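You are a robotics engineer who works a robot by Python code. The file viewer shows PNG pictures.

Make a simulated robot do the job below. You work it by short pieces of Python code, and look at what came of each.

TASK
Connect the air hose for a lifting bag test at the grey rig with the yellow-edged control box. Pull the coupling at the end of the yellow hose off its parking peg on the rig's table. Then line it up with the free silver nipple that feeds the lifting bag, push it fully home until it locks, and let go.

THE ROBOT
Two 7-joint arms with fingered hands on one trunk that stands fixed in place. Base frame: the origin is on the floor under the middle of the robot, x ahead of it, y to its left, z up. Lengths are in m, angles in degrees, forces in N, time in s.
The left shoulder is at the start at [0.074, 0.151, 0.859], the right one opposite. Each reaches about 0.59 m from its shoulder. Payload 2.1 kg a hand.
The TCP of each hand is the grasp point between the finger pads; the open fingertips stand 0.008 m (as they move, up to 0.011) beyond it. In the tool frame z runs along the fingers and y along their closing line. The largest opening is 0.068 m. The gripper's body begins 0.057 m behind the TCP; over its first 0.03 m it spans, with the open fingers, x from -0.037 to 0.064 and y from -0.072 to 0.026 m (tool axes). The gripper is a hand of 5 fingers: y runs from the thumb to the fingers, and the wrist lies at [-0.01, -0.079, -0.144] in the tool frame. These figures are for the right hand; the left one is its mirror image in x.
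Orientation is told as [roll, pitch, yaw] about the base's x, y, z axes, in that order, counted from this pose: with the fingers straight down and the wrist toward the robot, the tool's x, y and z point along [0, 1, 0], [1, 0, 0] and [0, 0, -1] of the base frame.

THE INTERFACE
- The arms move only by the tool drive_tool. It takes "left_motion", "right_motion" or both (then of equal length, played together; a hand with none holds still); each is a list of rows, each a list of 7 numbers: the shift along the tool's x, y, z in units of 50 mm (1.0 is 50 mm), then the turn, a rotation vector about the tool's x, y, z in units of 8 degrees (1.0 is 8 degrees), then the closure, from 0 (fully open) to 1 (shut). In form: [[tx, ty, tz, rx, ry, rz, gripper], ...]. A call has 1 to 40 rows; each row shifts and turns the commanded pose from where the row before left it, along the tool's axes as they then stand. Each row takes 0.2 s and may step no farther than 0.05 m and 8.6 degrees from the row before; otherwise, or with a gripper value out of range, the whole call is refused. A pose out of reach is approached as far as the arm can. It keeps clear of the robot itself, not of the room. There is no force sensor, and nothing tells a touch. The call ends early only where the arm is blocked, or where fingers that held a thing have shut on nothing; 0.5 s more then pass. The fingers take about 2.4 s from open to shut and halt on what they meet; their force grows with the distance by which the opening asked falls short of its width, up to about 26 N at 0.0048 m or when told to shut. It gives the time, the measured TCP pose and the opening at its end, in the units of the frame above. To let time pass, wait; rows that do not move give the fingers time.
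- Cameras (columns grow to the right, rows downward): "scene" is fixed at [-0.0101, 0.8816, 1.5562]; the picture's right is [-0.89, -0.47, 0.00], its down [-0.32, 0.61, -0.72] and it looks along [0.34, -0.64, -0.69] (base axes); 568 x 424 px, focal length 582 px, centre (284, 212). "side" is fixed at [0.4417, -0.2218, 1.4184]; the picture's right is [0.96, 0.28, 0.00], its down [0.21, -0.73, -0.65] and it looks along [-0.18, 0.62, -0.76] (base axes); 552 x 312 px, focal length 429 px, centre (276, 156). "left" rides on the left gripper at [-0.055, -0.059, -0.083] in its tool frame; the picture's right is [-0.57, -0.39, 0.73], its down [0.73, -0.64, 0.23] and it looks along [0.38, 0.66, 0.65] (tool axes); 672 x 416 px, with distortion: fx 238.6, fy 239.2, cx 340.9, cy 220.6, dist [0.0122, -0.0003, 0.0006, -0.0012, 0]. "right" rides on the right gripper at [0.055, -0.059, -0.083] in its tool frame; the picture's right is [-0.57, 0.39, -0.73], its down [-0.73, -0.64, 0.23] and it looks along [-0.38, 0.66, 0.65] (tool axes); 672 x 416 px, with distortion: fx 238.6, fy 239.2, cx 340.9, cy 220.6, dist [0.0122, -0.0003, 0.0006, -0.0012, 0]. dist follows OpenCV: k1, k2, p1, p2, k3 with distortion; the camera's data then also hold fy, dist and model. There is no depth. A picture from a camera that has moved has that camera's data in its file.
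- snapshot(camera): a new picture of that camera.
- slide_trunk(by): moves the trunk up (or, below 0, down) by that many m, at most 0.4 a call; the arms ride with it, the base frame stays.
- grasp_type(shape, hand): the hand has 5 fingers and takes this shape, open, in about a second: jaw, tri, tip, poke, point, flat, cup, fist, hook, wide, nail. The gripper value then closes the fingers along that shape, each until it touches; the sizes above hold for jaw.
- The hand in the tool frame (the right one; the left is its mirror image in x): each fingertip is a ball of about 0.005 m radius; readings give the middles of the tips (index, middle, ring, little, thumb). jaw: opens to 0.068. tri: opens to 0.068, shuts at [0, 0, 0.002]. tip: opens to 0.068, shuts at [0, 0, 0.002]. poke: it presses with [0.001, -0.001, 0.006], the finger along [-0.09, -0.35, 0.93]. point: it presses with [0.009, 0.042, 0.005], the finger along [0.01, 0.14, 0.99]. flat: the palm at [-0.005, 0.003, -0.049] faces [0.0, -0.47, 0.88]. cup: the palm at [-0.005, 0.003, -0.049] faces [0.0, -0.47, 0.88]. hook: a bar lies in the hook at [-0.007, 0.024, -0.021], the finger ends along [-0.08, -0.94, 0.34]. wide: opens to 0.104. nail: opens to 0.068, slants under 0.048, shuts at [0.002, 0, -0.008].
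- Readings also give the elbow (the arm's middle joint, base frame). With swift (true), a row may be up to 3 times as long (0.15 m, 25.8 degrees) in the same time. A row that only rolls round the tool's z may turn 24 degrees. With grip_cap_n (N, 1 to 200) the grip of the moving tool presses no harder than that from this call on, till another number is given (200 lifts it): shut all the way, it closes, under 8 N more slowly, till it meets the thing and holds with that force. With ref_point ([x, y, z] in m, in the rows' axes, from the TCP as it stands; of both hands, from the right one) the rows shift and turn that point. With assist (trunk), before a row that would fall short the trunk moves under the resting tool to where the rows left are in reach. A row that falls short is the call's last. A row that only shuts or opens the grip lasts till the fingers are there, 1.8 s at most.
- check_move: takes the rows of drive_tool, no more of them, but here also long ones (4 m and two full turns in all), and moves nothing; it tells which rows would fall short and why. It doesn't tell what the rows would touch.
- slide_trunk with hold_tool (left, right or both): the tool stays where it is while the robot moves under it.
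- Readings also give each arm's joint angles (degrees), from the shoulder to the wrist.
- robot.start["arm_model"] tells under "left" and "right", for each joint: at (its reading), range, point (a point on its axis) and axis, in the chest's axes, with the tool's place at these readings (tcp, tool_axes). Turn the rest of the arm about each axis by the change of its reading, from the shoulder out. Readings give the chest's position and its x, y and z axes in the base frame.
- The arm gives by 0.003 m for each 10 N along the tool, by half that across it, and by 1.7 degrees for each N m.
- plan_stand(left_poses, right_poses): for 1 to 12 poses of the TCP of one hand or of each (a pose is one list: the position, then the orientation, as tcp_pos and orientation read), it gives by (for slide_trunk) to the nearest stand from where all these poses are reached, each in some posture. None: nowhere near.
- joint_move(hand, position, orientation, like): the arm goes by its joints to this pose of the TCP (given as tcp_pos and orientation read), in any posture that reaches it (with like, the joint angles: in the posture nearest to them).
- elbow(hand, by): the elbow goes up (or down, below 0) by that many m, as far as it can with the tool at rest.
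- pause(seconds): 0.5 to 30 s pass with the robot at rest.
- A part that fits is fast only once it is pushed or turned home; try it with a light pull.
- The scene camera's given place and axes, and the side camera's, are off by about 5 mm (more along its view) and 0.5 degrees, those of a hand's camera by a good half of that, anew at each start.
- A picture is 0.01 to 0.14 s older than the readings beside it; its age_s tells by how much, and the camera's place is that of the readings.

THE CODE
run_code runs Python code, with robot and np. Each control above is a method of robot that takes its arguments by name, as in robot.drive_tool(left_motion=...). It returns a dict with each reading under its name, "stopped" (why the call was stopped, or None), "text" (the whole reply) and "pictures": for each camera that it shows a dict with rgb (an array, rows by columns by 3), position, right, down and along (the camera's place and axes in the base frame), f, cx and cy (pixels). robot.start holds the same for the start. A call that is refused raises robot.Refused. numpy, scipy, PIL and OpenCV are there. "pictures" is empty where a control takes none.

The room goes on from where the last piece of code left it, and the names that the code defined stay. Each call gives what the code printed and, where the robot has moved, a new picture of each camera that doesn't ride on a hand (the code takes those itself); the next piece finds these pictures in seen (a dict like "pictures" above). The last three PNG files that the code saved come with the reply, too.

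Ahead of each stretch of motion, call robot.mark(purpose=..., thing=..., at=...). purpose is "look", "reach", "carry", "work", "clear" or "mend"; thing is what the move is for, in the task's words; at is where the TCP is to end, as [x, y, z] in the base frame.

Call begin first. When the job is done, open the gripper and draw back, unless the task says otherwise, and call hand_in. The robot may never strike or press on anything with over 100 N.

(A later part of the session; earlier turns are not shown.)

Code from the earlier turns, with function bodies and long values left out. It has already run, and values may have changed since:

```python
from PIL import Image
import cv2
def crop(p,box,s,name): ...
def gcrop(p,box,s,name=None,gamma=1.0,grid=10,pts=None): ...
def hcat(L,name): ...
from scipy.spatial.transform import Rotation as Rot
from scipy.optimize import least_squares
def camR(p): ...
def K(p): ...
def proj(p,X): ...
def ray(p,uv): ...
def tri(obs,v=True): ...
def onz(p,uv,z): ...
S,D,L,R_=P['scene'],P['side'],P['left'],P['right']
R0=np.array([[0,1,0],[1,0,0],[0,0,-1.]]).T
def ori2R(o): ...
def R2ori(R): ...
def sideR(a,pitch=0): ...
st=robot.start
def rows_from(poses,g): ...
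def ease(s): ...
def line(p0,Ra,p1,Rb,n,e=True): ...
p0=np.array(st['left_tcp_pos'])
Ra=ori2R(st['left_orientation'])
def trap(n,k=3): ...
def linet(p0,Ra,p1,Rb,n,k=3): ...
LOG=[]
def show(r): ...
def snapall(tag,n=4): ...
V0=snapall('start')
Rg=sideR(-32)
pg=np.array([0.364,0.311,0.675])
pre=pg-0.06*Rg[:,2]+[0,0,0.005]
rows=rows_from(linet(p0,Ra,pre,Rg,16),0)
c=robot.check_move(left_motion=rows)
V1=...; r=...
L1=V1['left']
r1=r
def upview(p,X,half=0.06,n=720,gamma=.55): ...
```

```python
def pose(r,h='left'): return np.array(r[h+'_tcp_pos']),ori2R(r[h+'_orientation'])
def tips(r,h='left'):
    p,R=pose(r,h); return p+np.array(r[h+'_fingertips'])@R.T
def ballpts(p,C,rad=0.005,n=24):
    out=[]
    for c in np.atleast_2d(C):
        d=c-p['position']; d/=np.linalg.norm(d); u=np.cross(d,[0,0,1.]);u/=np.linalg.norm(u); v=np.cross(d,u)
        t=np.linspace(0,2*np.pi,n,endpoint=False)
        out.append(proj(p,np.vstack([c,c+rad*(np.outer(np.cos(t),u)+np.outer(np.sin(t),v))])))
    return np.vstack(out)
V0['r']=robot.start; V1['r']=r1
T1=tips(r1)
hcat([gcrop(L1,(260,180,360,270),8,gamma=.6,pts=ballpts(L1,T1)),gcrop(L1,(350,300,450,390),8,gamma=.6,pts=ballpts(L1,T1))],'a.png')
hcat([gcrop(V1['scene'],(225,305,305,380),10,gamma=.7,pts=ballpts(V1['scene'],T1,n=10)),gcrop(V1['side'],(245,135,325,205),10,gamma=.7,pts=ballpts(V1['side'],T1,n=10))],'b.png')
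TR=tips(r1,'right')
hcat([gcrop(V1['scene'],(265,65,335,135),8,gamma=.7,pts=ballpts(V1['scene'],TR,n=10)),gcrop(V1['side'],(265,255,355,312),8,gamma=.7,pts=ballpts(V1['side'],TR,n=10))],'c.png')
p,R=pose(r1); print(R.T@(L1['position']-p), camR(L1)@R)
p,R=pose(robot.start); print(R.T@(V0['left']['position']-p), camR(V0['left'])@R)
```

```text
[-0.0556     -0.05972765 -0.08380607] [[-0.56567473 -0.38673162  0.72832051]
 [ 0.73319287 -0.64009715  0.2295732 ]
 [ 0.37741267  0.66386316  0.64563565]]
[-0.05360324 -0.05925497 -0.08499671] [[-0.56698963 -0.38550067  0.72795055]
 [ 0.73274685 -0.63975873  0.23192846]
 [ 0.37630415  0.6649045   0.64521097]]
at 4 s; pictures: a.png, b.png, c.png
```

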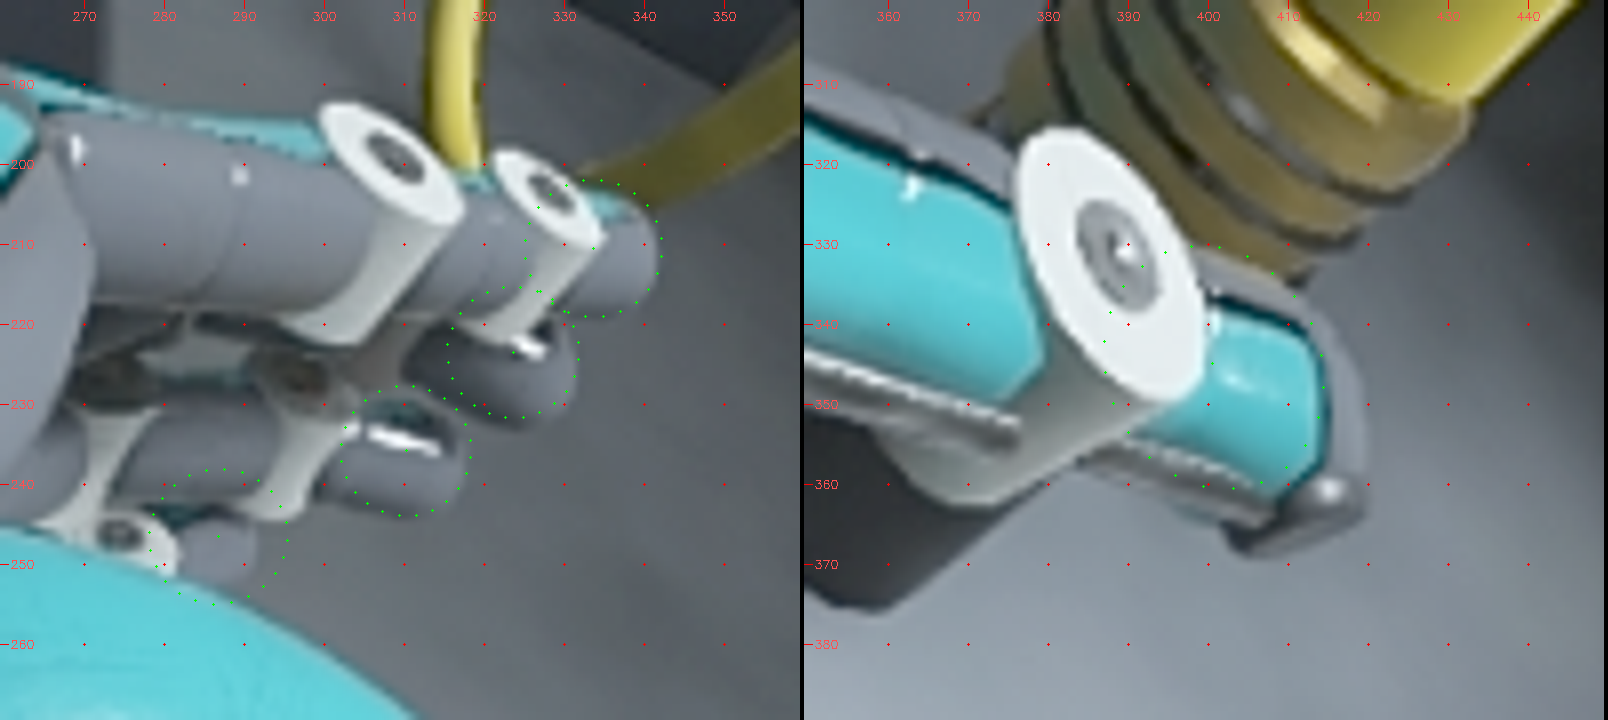

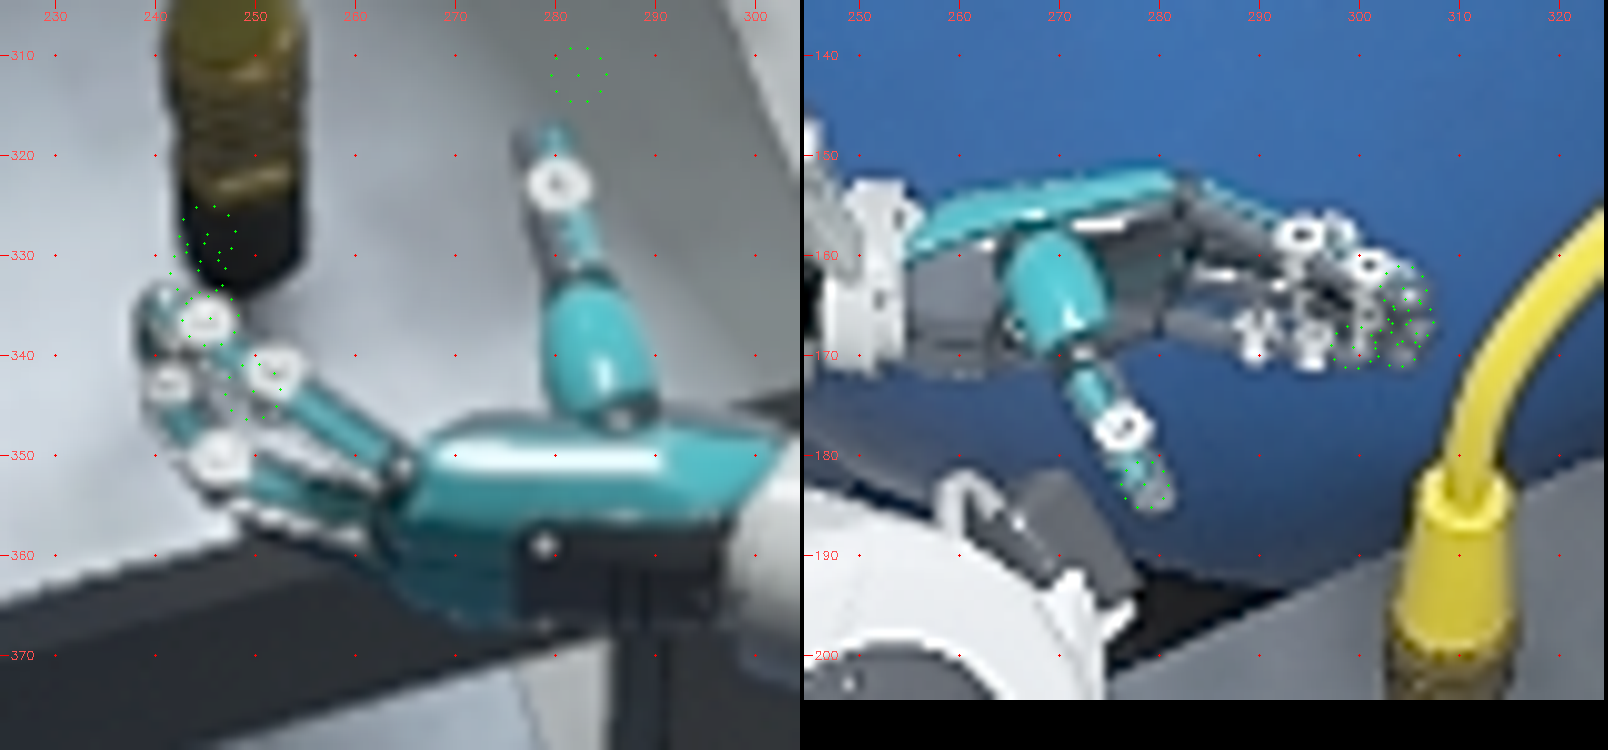

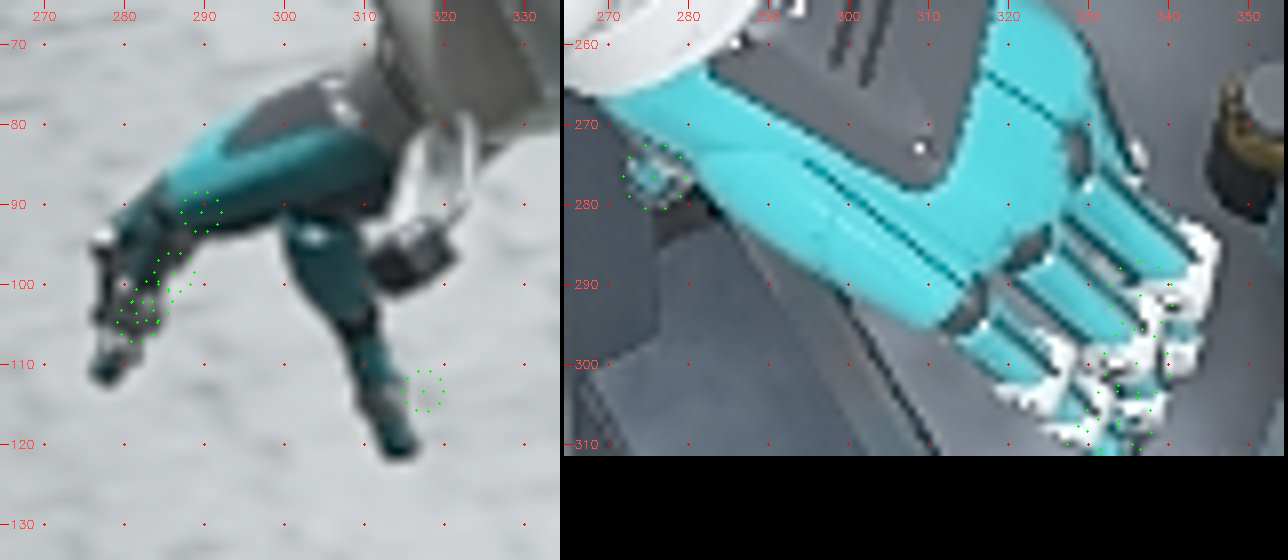

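```python
def adj(p,m,e=None):
    q=dict(p); R=camR(p)
    R2=Rot.from_rotvec(np.radians(m[3:6])).as_matrix()@R; pos=np.array(p['position'])+R.T@m[:3]*1e-3
    if e is not None:
        pos=pos+e[:3]*1e-3; R2=R2@Rot.from_rotvec(np.radians(e[3:6])).as_matrix().T
    q['position']=pos;q['right'],q['down'],q['along']=R2; return q
views={'S':('scene',V0['scene']),'D':('side',V0['side']),'L0':('left',V0['left']),'R0':('right',V0['right']),'L1':('left',V1['left'])}
obs={'Ntop':{'S':(227.6,253.2),'D':(354.4,266.4),'L0':(458.3,132.4),'R0':(82.5,136),'L1':(504,351.7)},
'Ctop':{'S':(247,292.8),'D':(310.4,184),'L0':(433.5,229),'L1':(469,251)},
'Cb':{'S':(248.7,328.7),'D':(307.6,213.8),'L0':(468,245)},
'Nb':{'D':(351.5,276.3),'L0':(468.5,143.3),'R0':(81.5,150.7),'L1':(472.5,372.5)},
'post':{'S':(245.3,232.5),'L0':(510.5,79),'R0':(172,209)},
'br':{'S':(253.5,163.5),'D':(354.7,277)},'roof':{'S':(251,23),'D':(391,136)},
'thj':{'S':(280.4,322.8),'D':(276.4,177.1),'L1':(388.8,331.4)},
'ij1':{'S':(252,341.3),'D':(294.3,157.9),'L1':(308.9,199.4)},
'ij2':{'S':(245,336.4),'D':(301,161),'L1':(328.3,203.7)}}
known=[('L1',T1[0],(333.5,211)),('L1',T1[1],(323,224.6)),('L1',T1[2],(309.6,236)),('D',T1[4],(279,183.2)),('S',T1[4],(278.6,319)),('S',T1[0],(241.2,335)),('D',T1[0],(304.6,163.5)),('S',TR[4],(314,119.6)),('S',TR[0],(277.7,110.6)),('D',TR[4],(276.3,276.7))]
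cams=['scene','side','left','right']; hv=[k for k in views if k[0] in 'LR']
def unpack(x):
    M={c:x[6*i:6*i+6] for i,c in enumerate(cams)}; o=24
    E={k:x[o+6*i:o+6*i+6] for i,k in enumerate(hv)}; o+=6*len(hv)
    X={k:x[o+3*i:o+3*i+3]*1e-3 for i,k in enumerate(obs)}
    C={k:adj(p,M[c],E.get(k)) for k,(c,p) in views.items()}
    return M,E,X,C
def res(x):
    M,E,X,C=unpack(x); out=[]
    for c in cams: out+=list(M[c]/(np.array([5,5,8,.5,.5,.5]) if c in('scene','side') else np.array([2,2,3,.3,.3,.3])))
    for k in hv: out+=list(E[k]/np.array([.8,.8,.8,.12,.12,.12]))
    for k,o in obs.items():
        for v,uv in o.items(): out+=list((proj(C[v],X[k])[0]-uv)/(1.0 if k in('post','br','roof','Nb','Cb') else 0.4))
    for v,Xk,uv in known: out+=list((proj(C[v],Xk)[0]-uv)/(2 if v[0]=='L' else 0.8))
    return np.array(out)
x0=np.r_[np.zeros(24+6*len(hv)),np.concatenate([tri([(views[v][1],uv) for v,uv in o.items()],False)*1e3 for o in obs.values()])]
sol=least_squares(res,x0); M,E,X,C=unpack(sol.x); print(sol.cost,len(sol.fun)-len(x0))
sd=np.sqrt(np.diag(np.linalg.inv(sol.jac.T@sol.jac)))
for k in M: print(k,M[k].round(2))
for k in E: print(k,E[k].round(2))
for i,k in enumerate(X): print(k,X[k].round(4),sd[24+6*len(hv)+3*i:][:3].round(1),{v:(proj(C[v],X[k])[0]-uv).round(1).tolist() for v,uv in obs[k].items()})
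hcat([upview(C['L1'],np.r_[X['Ctop'][:2],.65],.075,800),upview(C['L1'],np.r_[X['Ntop'][:2],.62],.035,800)],'c.png')
```

```text
10.523950336663399 54
scene [ 1.78 -6.25  4.06 -0.31 -0.26  0.16]
side [-1.06  0.92 -0.54 -0.12 -0.   -0.03]
left [-0.84  0.6   2.91 -0.35 -0.35 -0.04]
right [ 0.72 -0.8   1.06 -0.08 -0.15 -0.04]
L0 [ 0.08 -0.03  0.    0.02  0.03 -0.07]
R0 [ 0.18  0.    0.06 -0.01 -0.03 -0.  ]
L1 [ 0.08  0.01 -0.25 -0.04 -0.06  0.02]
Ntop [0.4814 0.1855 0.6431] [1.1 0.8 1.1] {'S': [-0.1, 0.5], 'D': [0.0, 0.2], 'L0': [0.3, -0.0], 'R0': [0.0, -0.1], 'L1': [0.2, -0.1]}
Ctop [0.3605 0.3046 0.7149] [0.8 0.6 0.7] {'S': [0.2, -0.4], 'D': [-0.1, -0.4], 'L0': [-0.2, -0.1], 'L1': [-0.1, 0.2]}
Cb [0.3609 0.3053 0.6013] [1.5 1.3 2.6] {'S': [0.3, 0.3], 'D': [-0.1, -0.0], 'L0': [-0.2, -0.3]}
Nb [0.4818 0.1853 0.6017] [1.3 1.  1.6] {'D': [0.2, -0.2], 'L0': [-0.1, 0.6], 'R0': [0.0, 1.0], 'L1': [0.2, -0.6]}
post [0.5019 0.0789 0.6031] [2.  1.5 3.4] {'S': [-0.0, -0.4], 'L0': [0.5, 0.3], 'R0': [0.1, -0.4]}
br [0.4749 0.0782 0.8146] [1.5 1.6 2.3] {'S': [-0.7, -0.2], 'D': [-0.5, 0.1]}
roof [0.4677 0.0794 1.118 ] [1.5 2.2 1.9] {'S': [-0.5, -0.2], 'D': [-0.3, 0.1]}
thj [0.2835 0.3199 0.6897] [0.9 0.7 0.8] {'S': [-0.1, -0.0], 'D': [-0.1, -0.0], 'L1': [0.0, 0.0]}
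ij1 [0.3077 0.3798 0.6936] [0.9 0.6 0.7] {'S': [0.0, -0.1], 'D': [0.1, 0.0], 'L1': [-0.0, -0.0]}
ij2 [0.324  0.3764 0.6924] [0.9 0.6 0.7] {'S': [0.0, 0.0], 'D': [0.0, 0.0], 'L1': [0.0, -0.0]}
at 4 s; pictures: c.png
```

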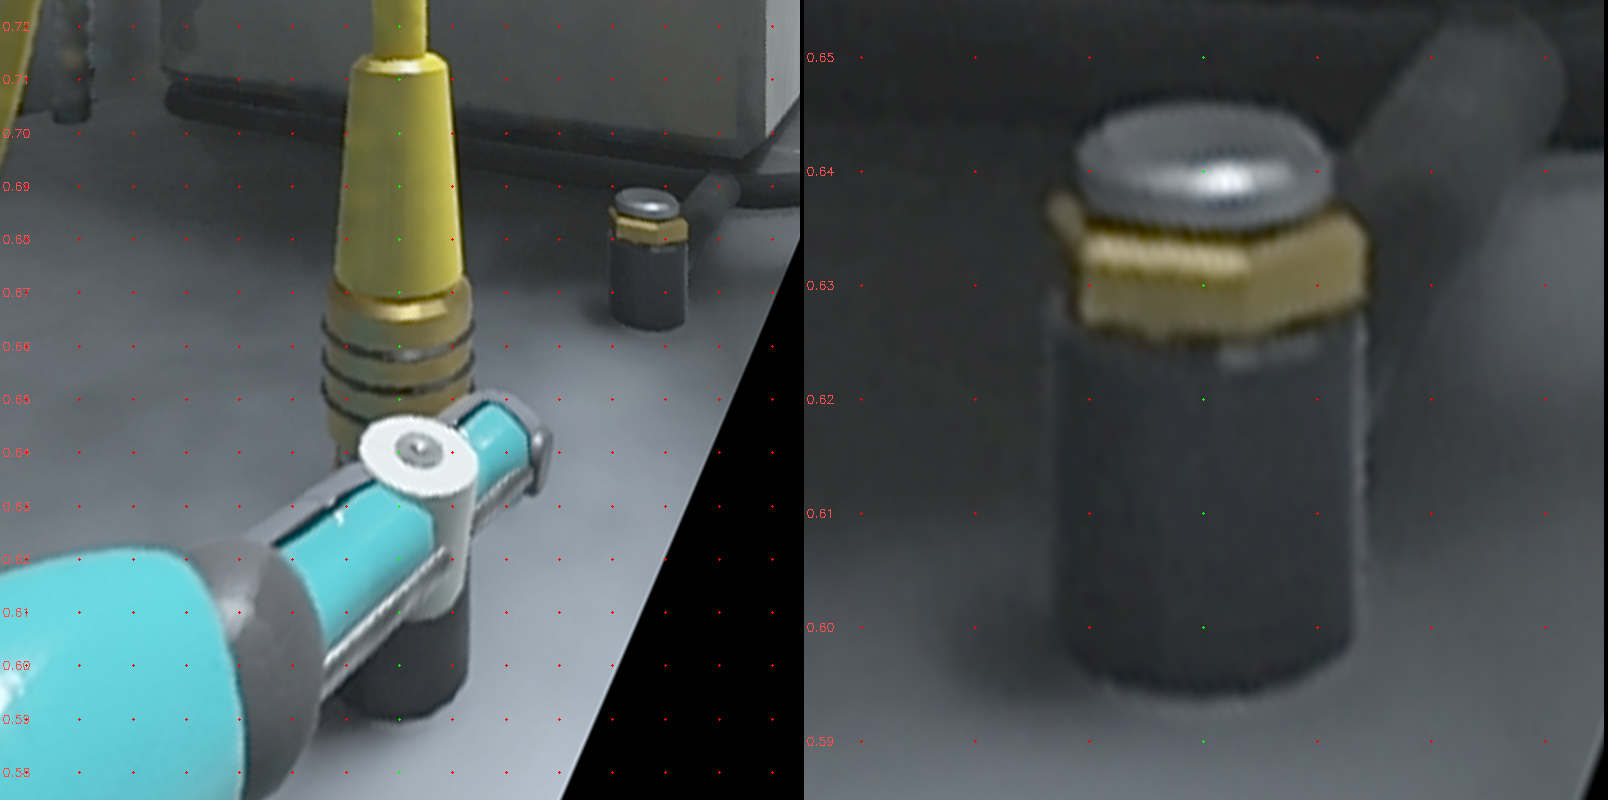

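```python
cmdR=Rg.copy(); cmdP=np.array([0.3115,0.3434,0.683])
def go(pts,g,Rs=None,**kw):
    global cmdP,cmdR
    poses=[(cmdP,cmdR)]+[(np.array(p,float),cmdR if Rs is None else Rs[i]) for i,p in enumerate(pts)]
    r=robot.drive_tool(left_motion=rows_from(poses,g),**kw)
    cmdP,cmdR=poses[-1]; show(r); print('  cmd',cmdP.round(4),R2ori(cmdR).round(1)); return r
def seg(a,b,n,k=2): return [np.array(a)+(np.array(b)-np.array(a))*u for u in trap(n,k)[1:]]
def camtcp(p): 
    Rm=np.array([[-0.5663,-0.3861,0.7281],[0.7330,-0.6399,0.2307],[0.3769,0.6644,0.6454]]); R=camR(p).T@Rm
    return p['position']+R@np.array([.055,.059,.083]),R
def look(tag,r):
    V=snapall(tag); V['r']=r; p,R=camtcp(V['left']); print('  camtcp',p.round(4),R2ori(R).round(2)); return V
pg=np.array([0.3606,0.3048,0.684])+0.004*Rg[:,2]
robot.mark(purpose='reach',thing='coupling at the end of the yellow hose',at=pg.tolist())
r=go(seg(cmdP,pg,6),np.linspace(0.06,0.36,6))
V2=look('around',r)
L2=adj(V2['left'],M['left'])
gcrop(L2,(250,130,560,416),4,'a.png',gamma=.6,grid=0,pts=np.vstack([proj(L2,X['Ctop']),proj(L2,X['Ntop']),proj(L2,X['Cb']),ballpts(L2,tips(r))]))
hcat([gcrop(V2['scene'],(210,270,290,350),10,gamma=.7),gcrop(V2['side'],(270,150,350,230),10,gamma=.7)],'b.png')
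```

```text
stopped None t 6.0
  left_tcp_pos [0.3656, 0.302, 0.684]
  left_orientation [-90.0, 0.0, 58.2]
  left_gripper_width 0.0439
  left_fingertips [[-0.0041, 0.0278, 0.0024], [0.0078, 0.0257, 0.0024], [0.0179, 0.0273, -0.0001], [0.028, 0.028, -0.0087], [-0.0002, -0.0245, 0.0029]]
  left_joint angles [3.0, 1.6, 44.7, 113.3, 78.6, -39.2, 26.0]
  left_elbow [0.0506, 0.1733, 0.6414]
  right_tcp_pos [0.4142, 0.0046, 0.9077]
  chest position [0.0584, 0.0006, 0.8633]
  cmd [0.364  0.3027 0.684 ] [-90.   0.  58.]
  camtcp [0.3638 0.3032 0.6842] [-8.993e+01 -5.000e-02  5.807e+01]
at 6 s; pictures: scene, side, a.png, b.png
```

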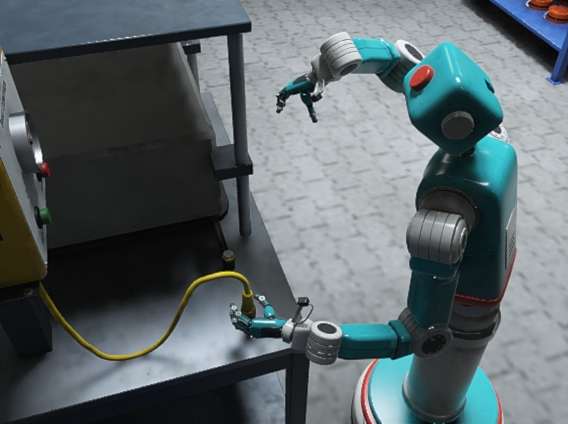

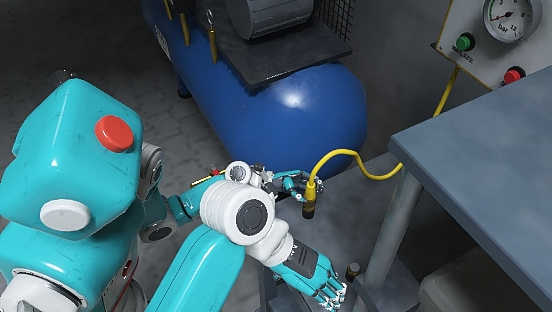

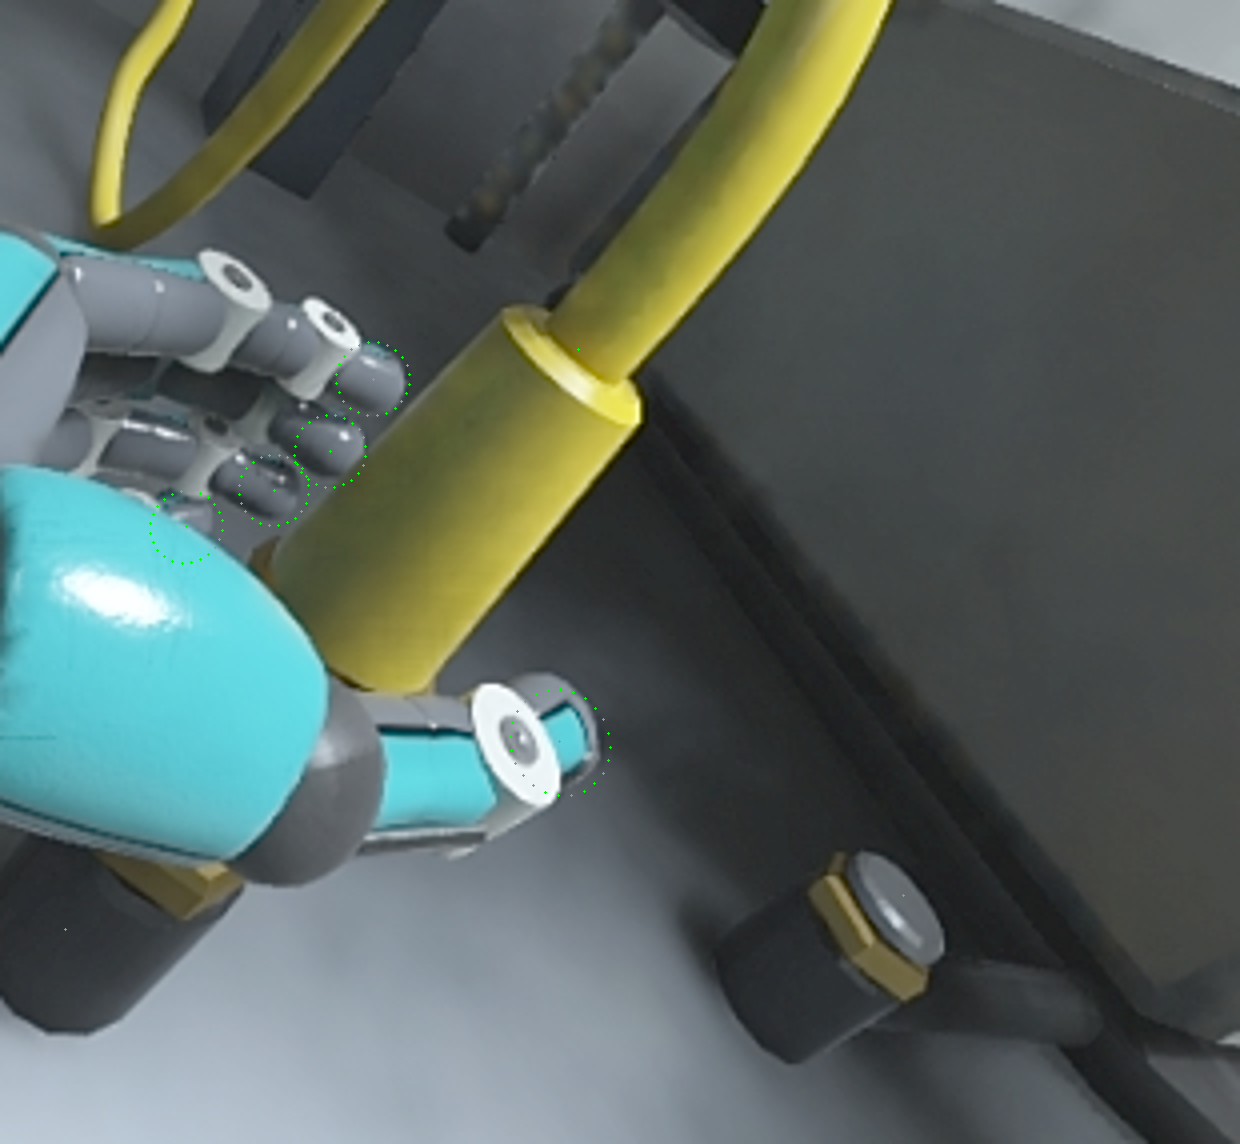

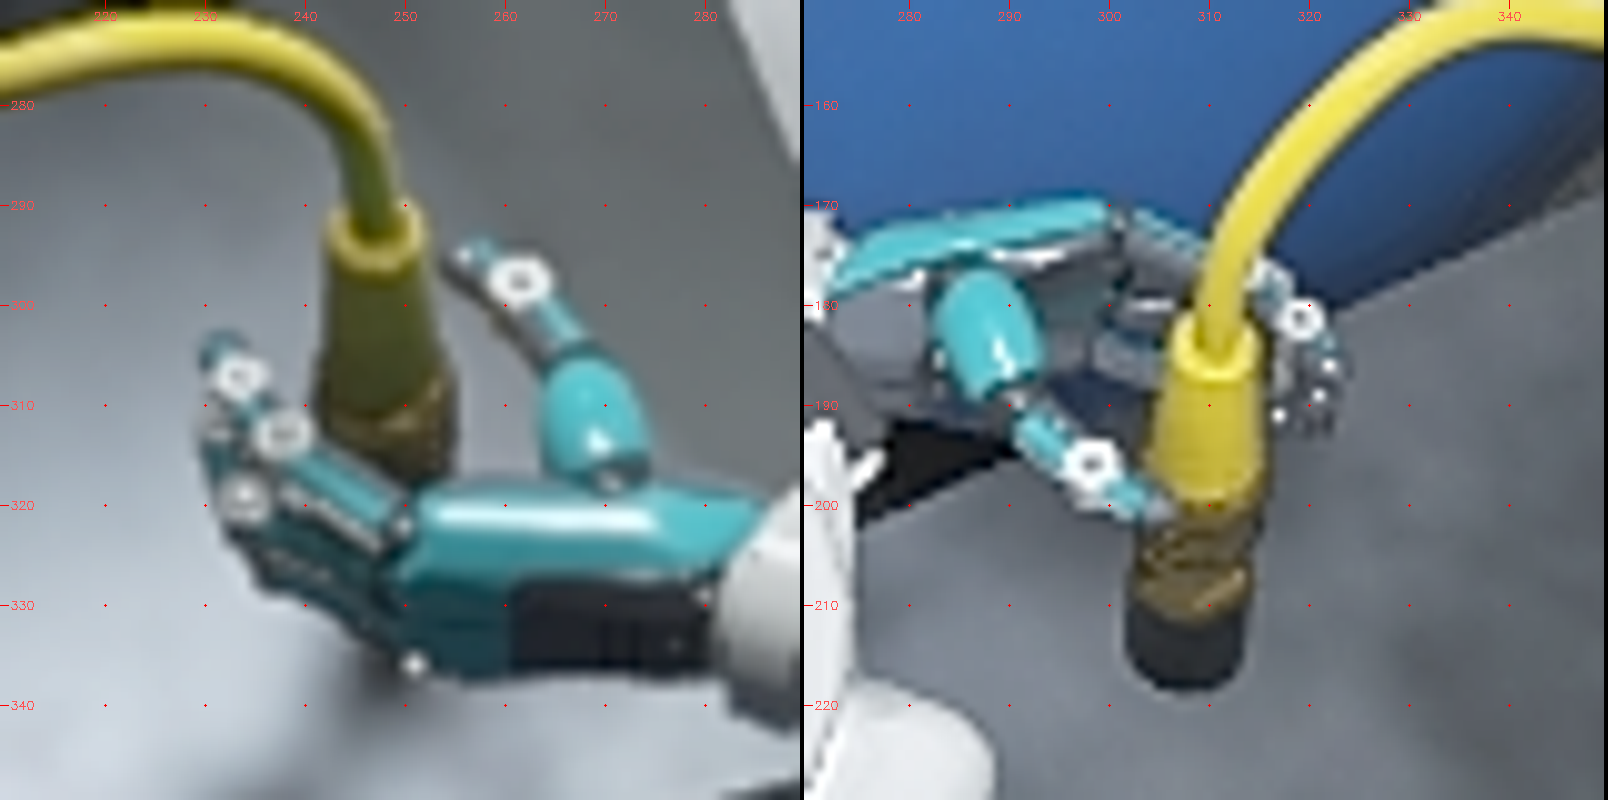

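```python
robot.mark(purpose='reach',thing='coupling at the end of the yellow hose',at=cmdP.tolist())
r=go([cmdP],1.0)
V3=look('closed',r)
L3=adj(V3['left'],M['left'])
gcrop(L3,(250,130,560,416),4,'a.png',gamma=.6,grid=0,pts=np.vstack([proj(L3,X['Ctop']),proj(L3,X['Ntop']),proj(L3,X['Cb']),ballpts(L3,tips(r))]))
hcat([gcrop(V3['scene'],(210,270,290,350),10,gamma=.7),gcrop(V3['side'],(270,150,350,230),10,gamma=.7)],'b.png')
print(r['text'])
```

```text
stopped None t 8.3
  left_tcp_pos [0.367, 0.2992, 0.6842]
  left_orientation [-90.0, -0.3, 58.0]
  left_gripper_width 0.0098
  left_fingertips [[-0.0032, 0.0081, 0.0017], [0.0095, 0.0099, 0.0019], [0.018, 0.014, -0.0009], [0.0279, 0.0145, -0.0084], [0.0007, -0.0109, 0.0008]]
  left_joint angles [3.3, 1.5, 44.5, 113.4, 78.5, -39.1, 25.8]
  left_elbow [0.0529, 0.1736, 0.6424]
  right_tcp_pos [0.4152, 0.0019, 0.9089]
  chest position [0.0602, 0.0003, 0.8641]
  cmd [0.364  0.3027 0.684 ] [-90.   0.  58.]
  camtcp [0.3676 0.3004 0.6844] [-89.95  -0.27  57.92]
time_s: 8.3
left_tcp_pos: [0.367, 0.2992, 0.6842]
left_orientation: [-90.0, -0.3, 58.0]
left_gripper_width: 0.0098
left_shape: jaw
left_fingertips: [[-0.0032, 0.0081, 0.0017], [0.0095, 0.0099, 0.0019], [0.018, 0.014, -0.0009], [0.0279, 0.0145, -0.0084], [0.0007, -0.0109, 0.0008]]
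left_joint angles: [3.3, 1.5, 44.5, 113.4, 78.5, -39.1, 25.8]
left_elbow: [0.0529, 0.1736, 0.6424]
right_tcp_pos: [0.4152, 0.0019, 0.9089]
right_orientation: [0.0, 0.2, 0.1]
right_gripper_width: 0.0677
right_shape: jaw
right_fingertips: [[0.0039, 0.0379, 0.0023], [-0.0068, 0.0393, 0.0027], [-0.0173, 0.0385, 0.0], [-0.0281, 0.0365, -0.0121], [0.0007, -0.0393, 0.0007]]
right_joint angles: [131.2, 13.1, -75.0, 80.6, -101.9, 100.8, -115.0]
right_elbow: [0.2629, -0.1787, 0.9649]
left joints allow a turn about the tool's z of: [170.0, -160.0]
trunk travel left (down, up): [-0.103, 0.801]
chest position: [0.0602, 0.0003, 0.8641]
chest axes: [[0.9687, -0.0004, -0.2481], [0.0004, 1.0, 0.0], [0.2481, -0.0002, 0.9687]]
at 8 s; pictures: scene, side, a.png, b.png
```

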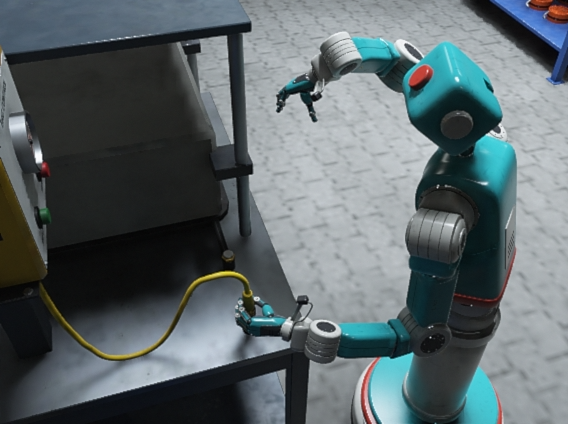

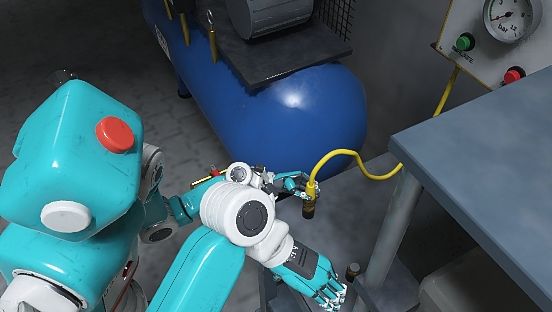

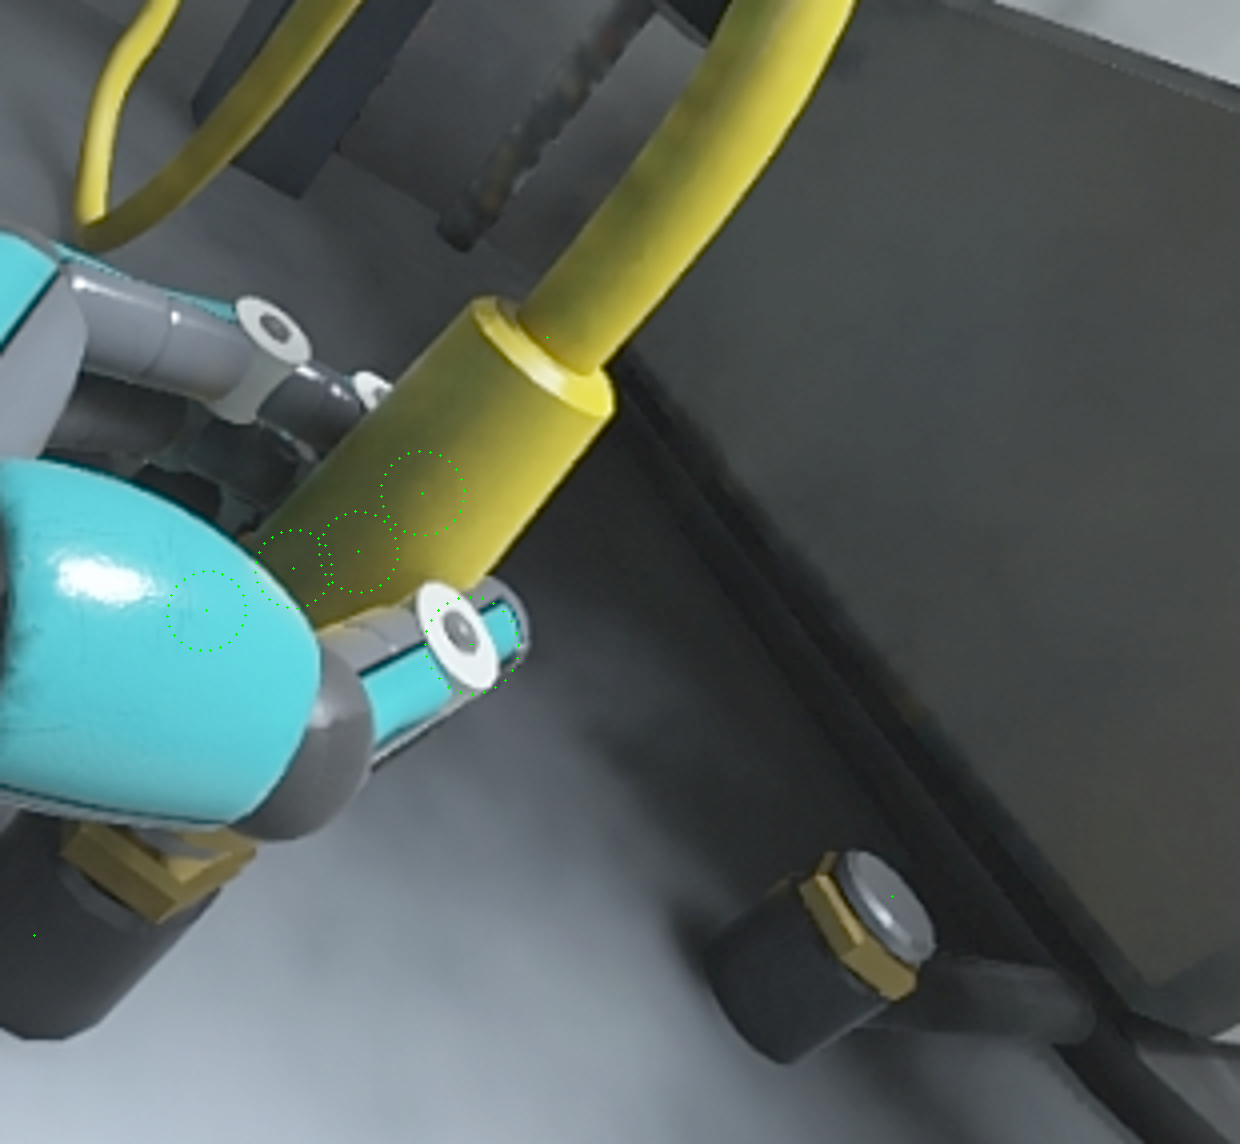

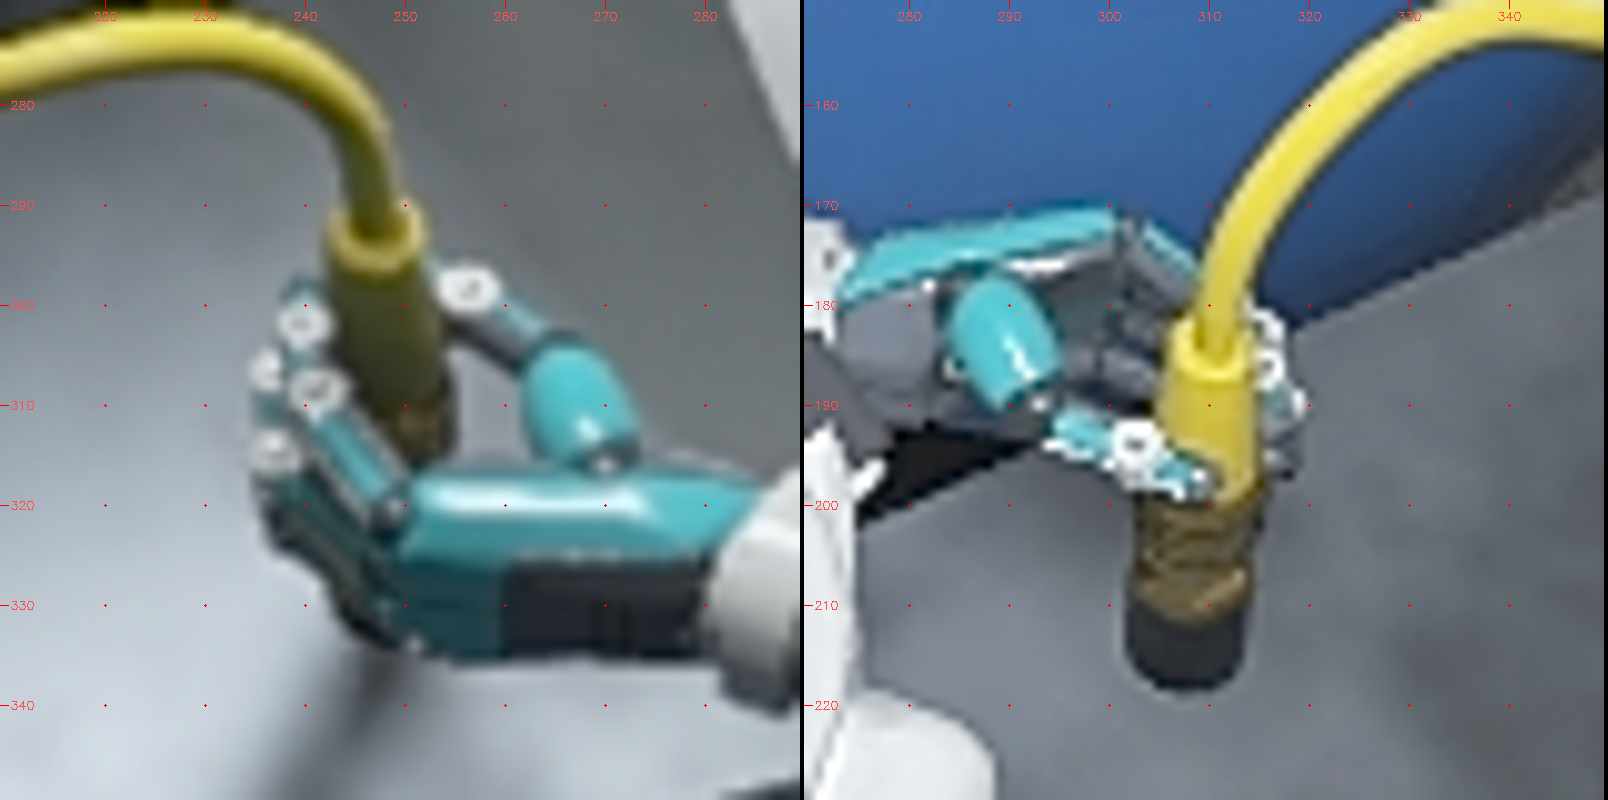

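```python
def cams_of(V): return {c:adj(V[c],M[c]) for c in cams}
for V,ob in [(V2,{'thj':{'scene':(261.5,297.5),'side':(298.2,195.8),'left':(379.3,314.5)},'ij1':{'scene':(237.6,312.7),'left':(308.3,198.8)},'ij2':{'scene':(233.4,307),'side':(319.2,181.2),'left':(332.8,209.8)},'top':{'scene':(247,292.8),'side':(310.4,184),'left':(394,217)}}),
             (V3,{'thj':{'scene':(256.2,298.2),'side':(302.7,193.7),'left':(364.5,287)},'ij1':{'scene':(241.2,308.4),'left':(318.3,211.2)},'ij2':{'scene':(239.7,301.8),'left':(345.5,229.7)},'top':{'scene':(247,292.8),'side':(310.4,184),'left':(386.5,214.3)}})]:
    Cc=cams_of(V); p,R=camtcp(V['left']); print(V['tag'])
    for k,o in ob.items():
        Xk=tri([(Cc[c],uv) for c,uv in o.items()]); print('   ',k,(R.T@(Xk-p)*1e3).round(1))
    print(np.array(V['r']['left_fingertips'])*1e3)
# top-down rectified views at finger height
def topview(p,c,R,half=0.05,n=700,gamma=.7):
    s=np.linspace(-half,half,n); U,Vv=np.meshgrid(s,-s)
    W=c+U[...,None]*R[:,2]+Vv[...,None]*R[:,1]
    uv=proj(p,W.reshape(-1,3)).reshape(n,n,2).astype(np.float32)
    a=cv2.remap((255*(p['rgb']/255.)**gamma).astype(np.uint8),uv[...,0],uv[...,1],cv2.INTER_CUBIC)
    for x in np.arange(-half,half,.01):
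        for y in np.arange(-half,half,.01):
            cv2.circle(a,(int((x+half)/2/half*(n-1)),int((y+half)/2/half*(n-1))),2 if abs(x)+abs(y)<1e-6 else 1,(255,0,0),-1)
    return a
c0=np.array([0.3606,0.3048,0.687])
hcat([topview(cams_of(V3)[c],c0,Rg) for c in ['scene','side']],'a.png')
hcat([topview(cams_of(V2)[c],c0,Rg) for c in ['scene','side']],'b.png')
```

```text
around
[0.3411 0.2853 0.6898] [array([ 0.3, -0. ]), array([0.1, 0.1]), array([-0.7, -1.3])]
    thj [ -5.7 -27.2  -9.8]
[0.3608 0.34   0.6948] [array([0. , 0.1]), array([ 0.5, -0. ])]
    ij1 [-10.6  29.7 -22. ]
[0.3748 0.3317 0.6936] [array([0. , 0.1]), array([0. , 0.1]), array([ 0.1, -0.5])]
    ij2 [-9.4 30.  -5.8]
[0.3608 0.3046 0.7142] [array([ 0. , -0.2]), array([ 0. , -0.2]), array([-0.9,  1. ])]
    top [-30.   -0.3  -3.3]
[[ -4.1  27.8   2.4]
 [  7.8  25.7   2.4]
 [ 17.9  27.3  -0.1]
 [ 28.   28.   -8.7]
 [ -0.2 -24.5   2.9]]
closed
[0.3489 0.2923 0.6911] [array([ 0.1, -0.1]), array([0.1, 0. ]), array([-0.6, -0.4])]
    thj [ -6.8 -16.8 -11.5]
[0.3601 0.3285 0.6955] [array([-0. , -0.2]), array([-0.8,  0.1])]
    ij1 [-11.   19.8 -21.2]
[0.371  0.3156 0.6935] [array([-0. , -0.1]), array([-0.3,  0. ])]
    ij2 [-9.  14.7 -5.2]
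[0.3608 0.3045 0.7142] [array([ 0. , -0.3]), array([ 0. , -0.2]), array([-1. ,  0.8])]
    top [-29.7   0.   -7.9]
[[ -3.2   8.1   1.7]
 [  9.5   9.9   1.9]
 [ 18.   14.   -0.9]
 [ 27.9  14.5  -8.4]
 [  0.7 -10.9   0.8]]
at 8 s; pictures: a.png, b.png
```

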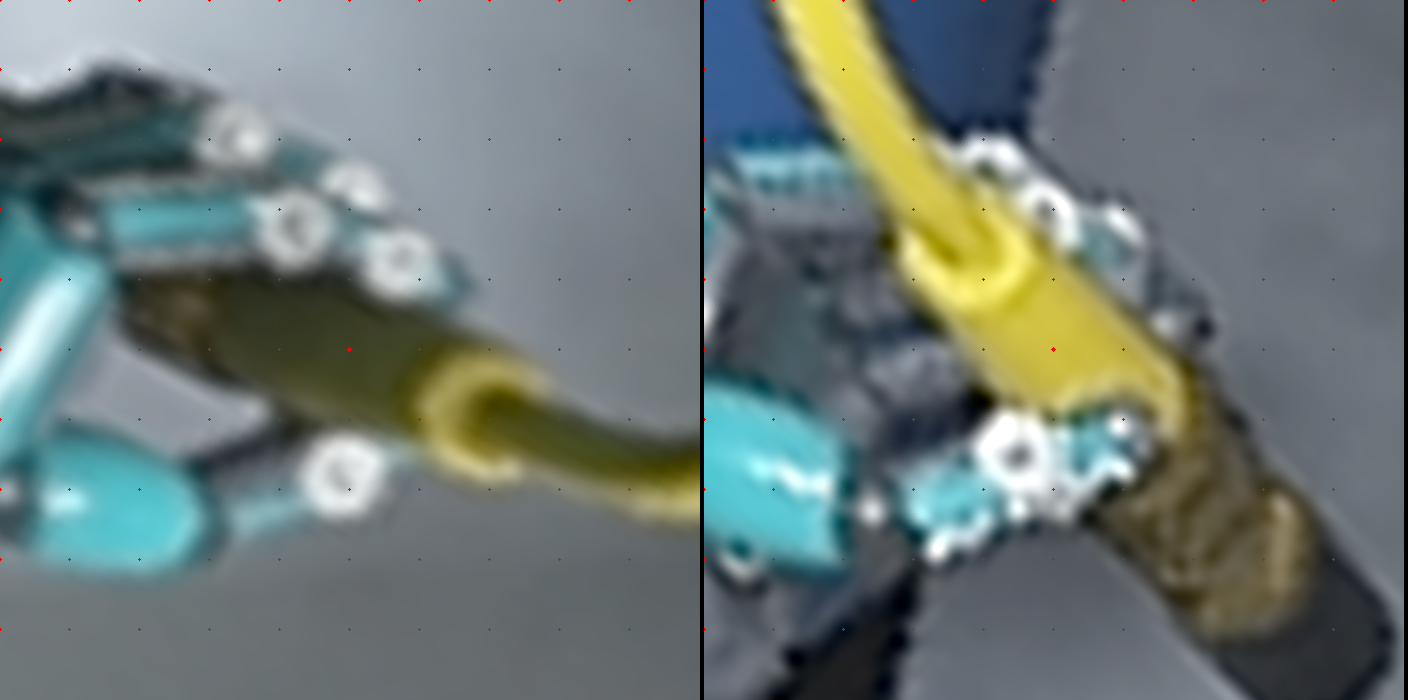

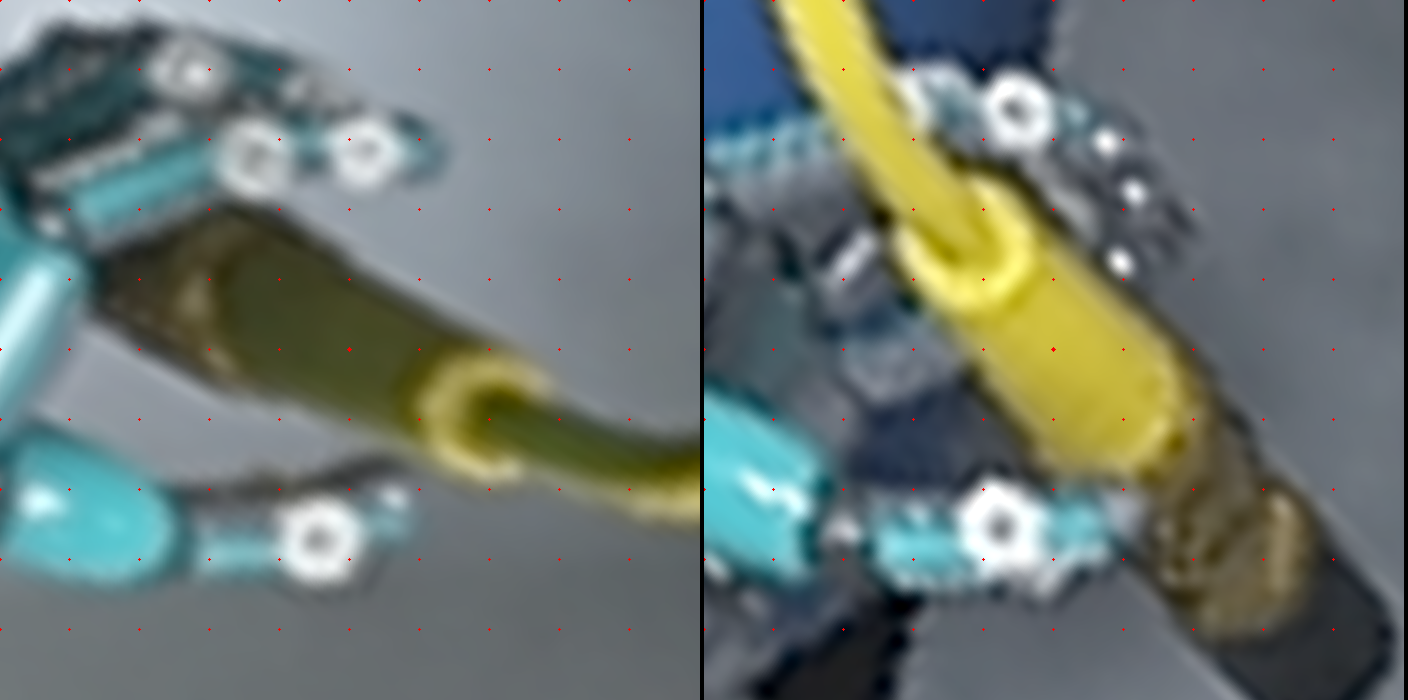

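```python
def track(A,B,box,cam='left',mode=cv2.MOTION_TRANSLATION):
    a=cv2.cvtColor(A[cam]['rgb'],cv2.COLOR_RGB2GRAY).astype(np.float32); b=cv2.cvtColor(B[cam]['rgb'],cv2.COLOR_RGB2GRAY).astype(np.float32)
    t=a[box[1]:box[3],box[0]:box[2]]
    m=cv2.matchTemplate(b,t,cv2.TM_CCOEFF_NORMED); _,v,_,loc=cv2.minMaxLoc(m)
    W=np.array([[1,0,loc[0]],[0,1,loc[1]]],np.float32)
    cc,W=cv2.findTransformECC(t,b,W,mode,(3,100,1e-6),None,1)
    return (W[:,2]-box[:2]).round(2),round(cc,3)
tgt=cmdP+0.004*Rg[:,2]
robot.mark(purpose='work',thing='coupling at the end of the yellow hose',at=tgt.tolist())
r=go(seg(cmdP,tgt,2),1.0)
V4=look('eased',r)
L4=adj(V4['left'],M['left'])
gcrop(L4,(250,130,560,416),4,'a.png',gamma=.6,grid=0,pts=np.vstack([proj(L4,X['Ctop']),proj(L4,X['Ntop']),proj(L4,X['Cb']),ballpts(L4,tips(r))]))
print(track(V3,V2,(362,198,410,242)),track(V3,V4,(362,198,410,242)))
```

```text
stopped None t 9.2
  left_tcp_pos [0.37, 0.2985, 0.6857]
  left_orientation [-90.0, -0.3, 58.1]
  left_gripper_width 0.0094
  left_fingertips [[-0.0041, 0.0062, 0.0023], [0.0076, 0.0058, 0.0009], [0.0178, 0.0112, -0.0011], [0.0279, 0.0145, -0.0084], [-0.001, -0.0081, -0.0002]]
  left_joint angles [1.5, 3.7, 41.4, 113.4, 78.6, -35.1, 27.4]
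  left_elbow [0.0444, 0.1811, 0.6401]
  right_tcp_pos [0.4153, 0.0016, 0.9089]
  chest position [0.0599, 0.0001, 0.8639]
  cmd [0.3674 0.3006 0.684 ] [-90.   0.  58.]
  camtcp [0.37   0.2976 0.6846] [-90.    -0.37  57.92]
(array([7.1 , 1.98]), 0.987) (array([-6.39, -2.75]), 0.991)
at 9 s; pictures: scene, side, a.png
```

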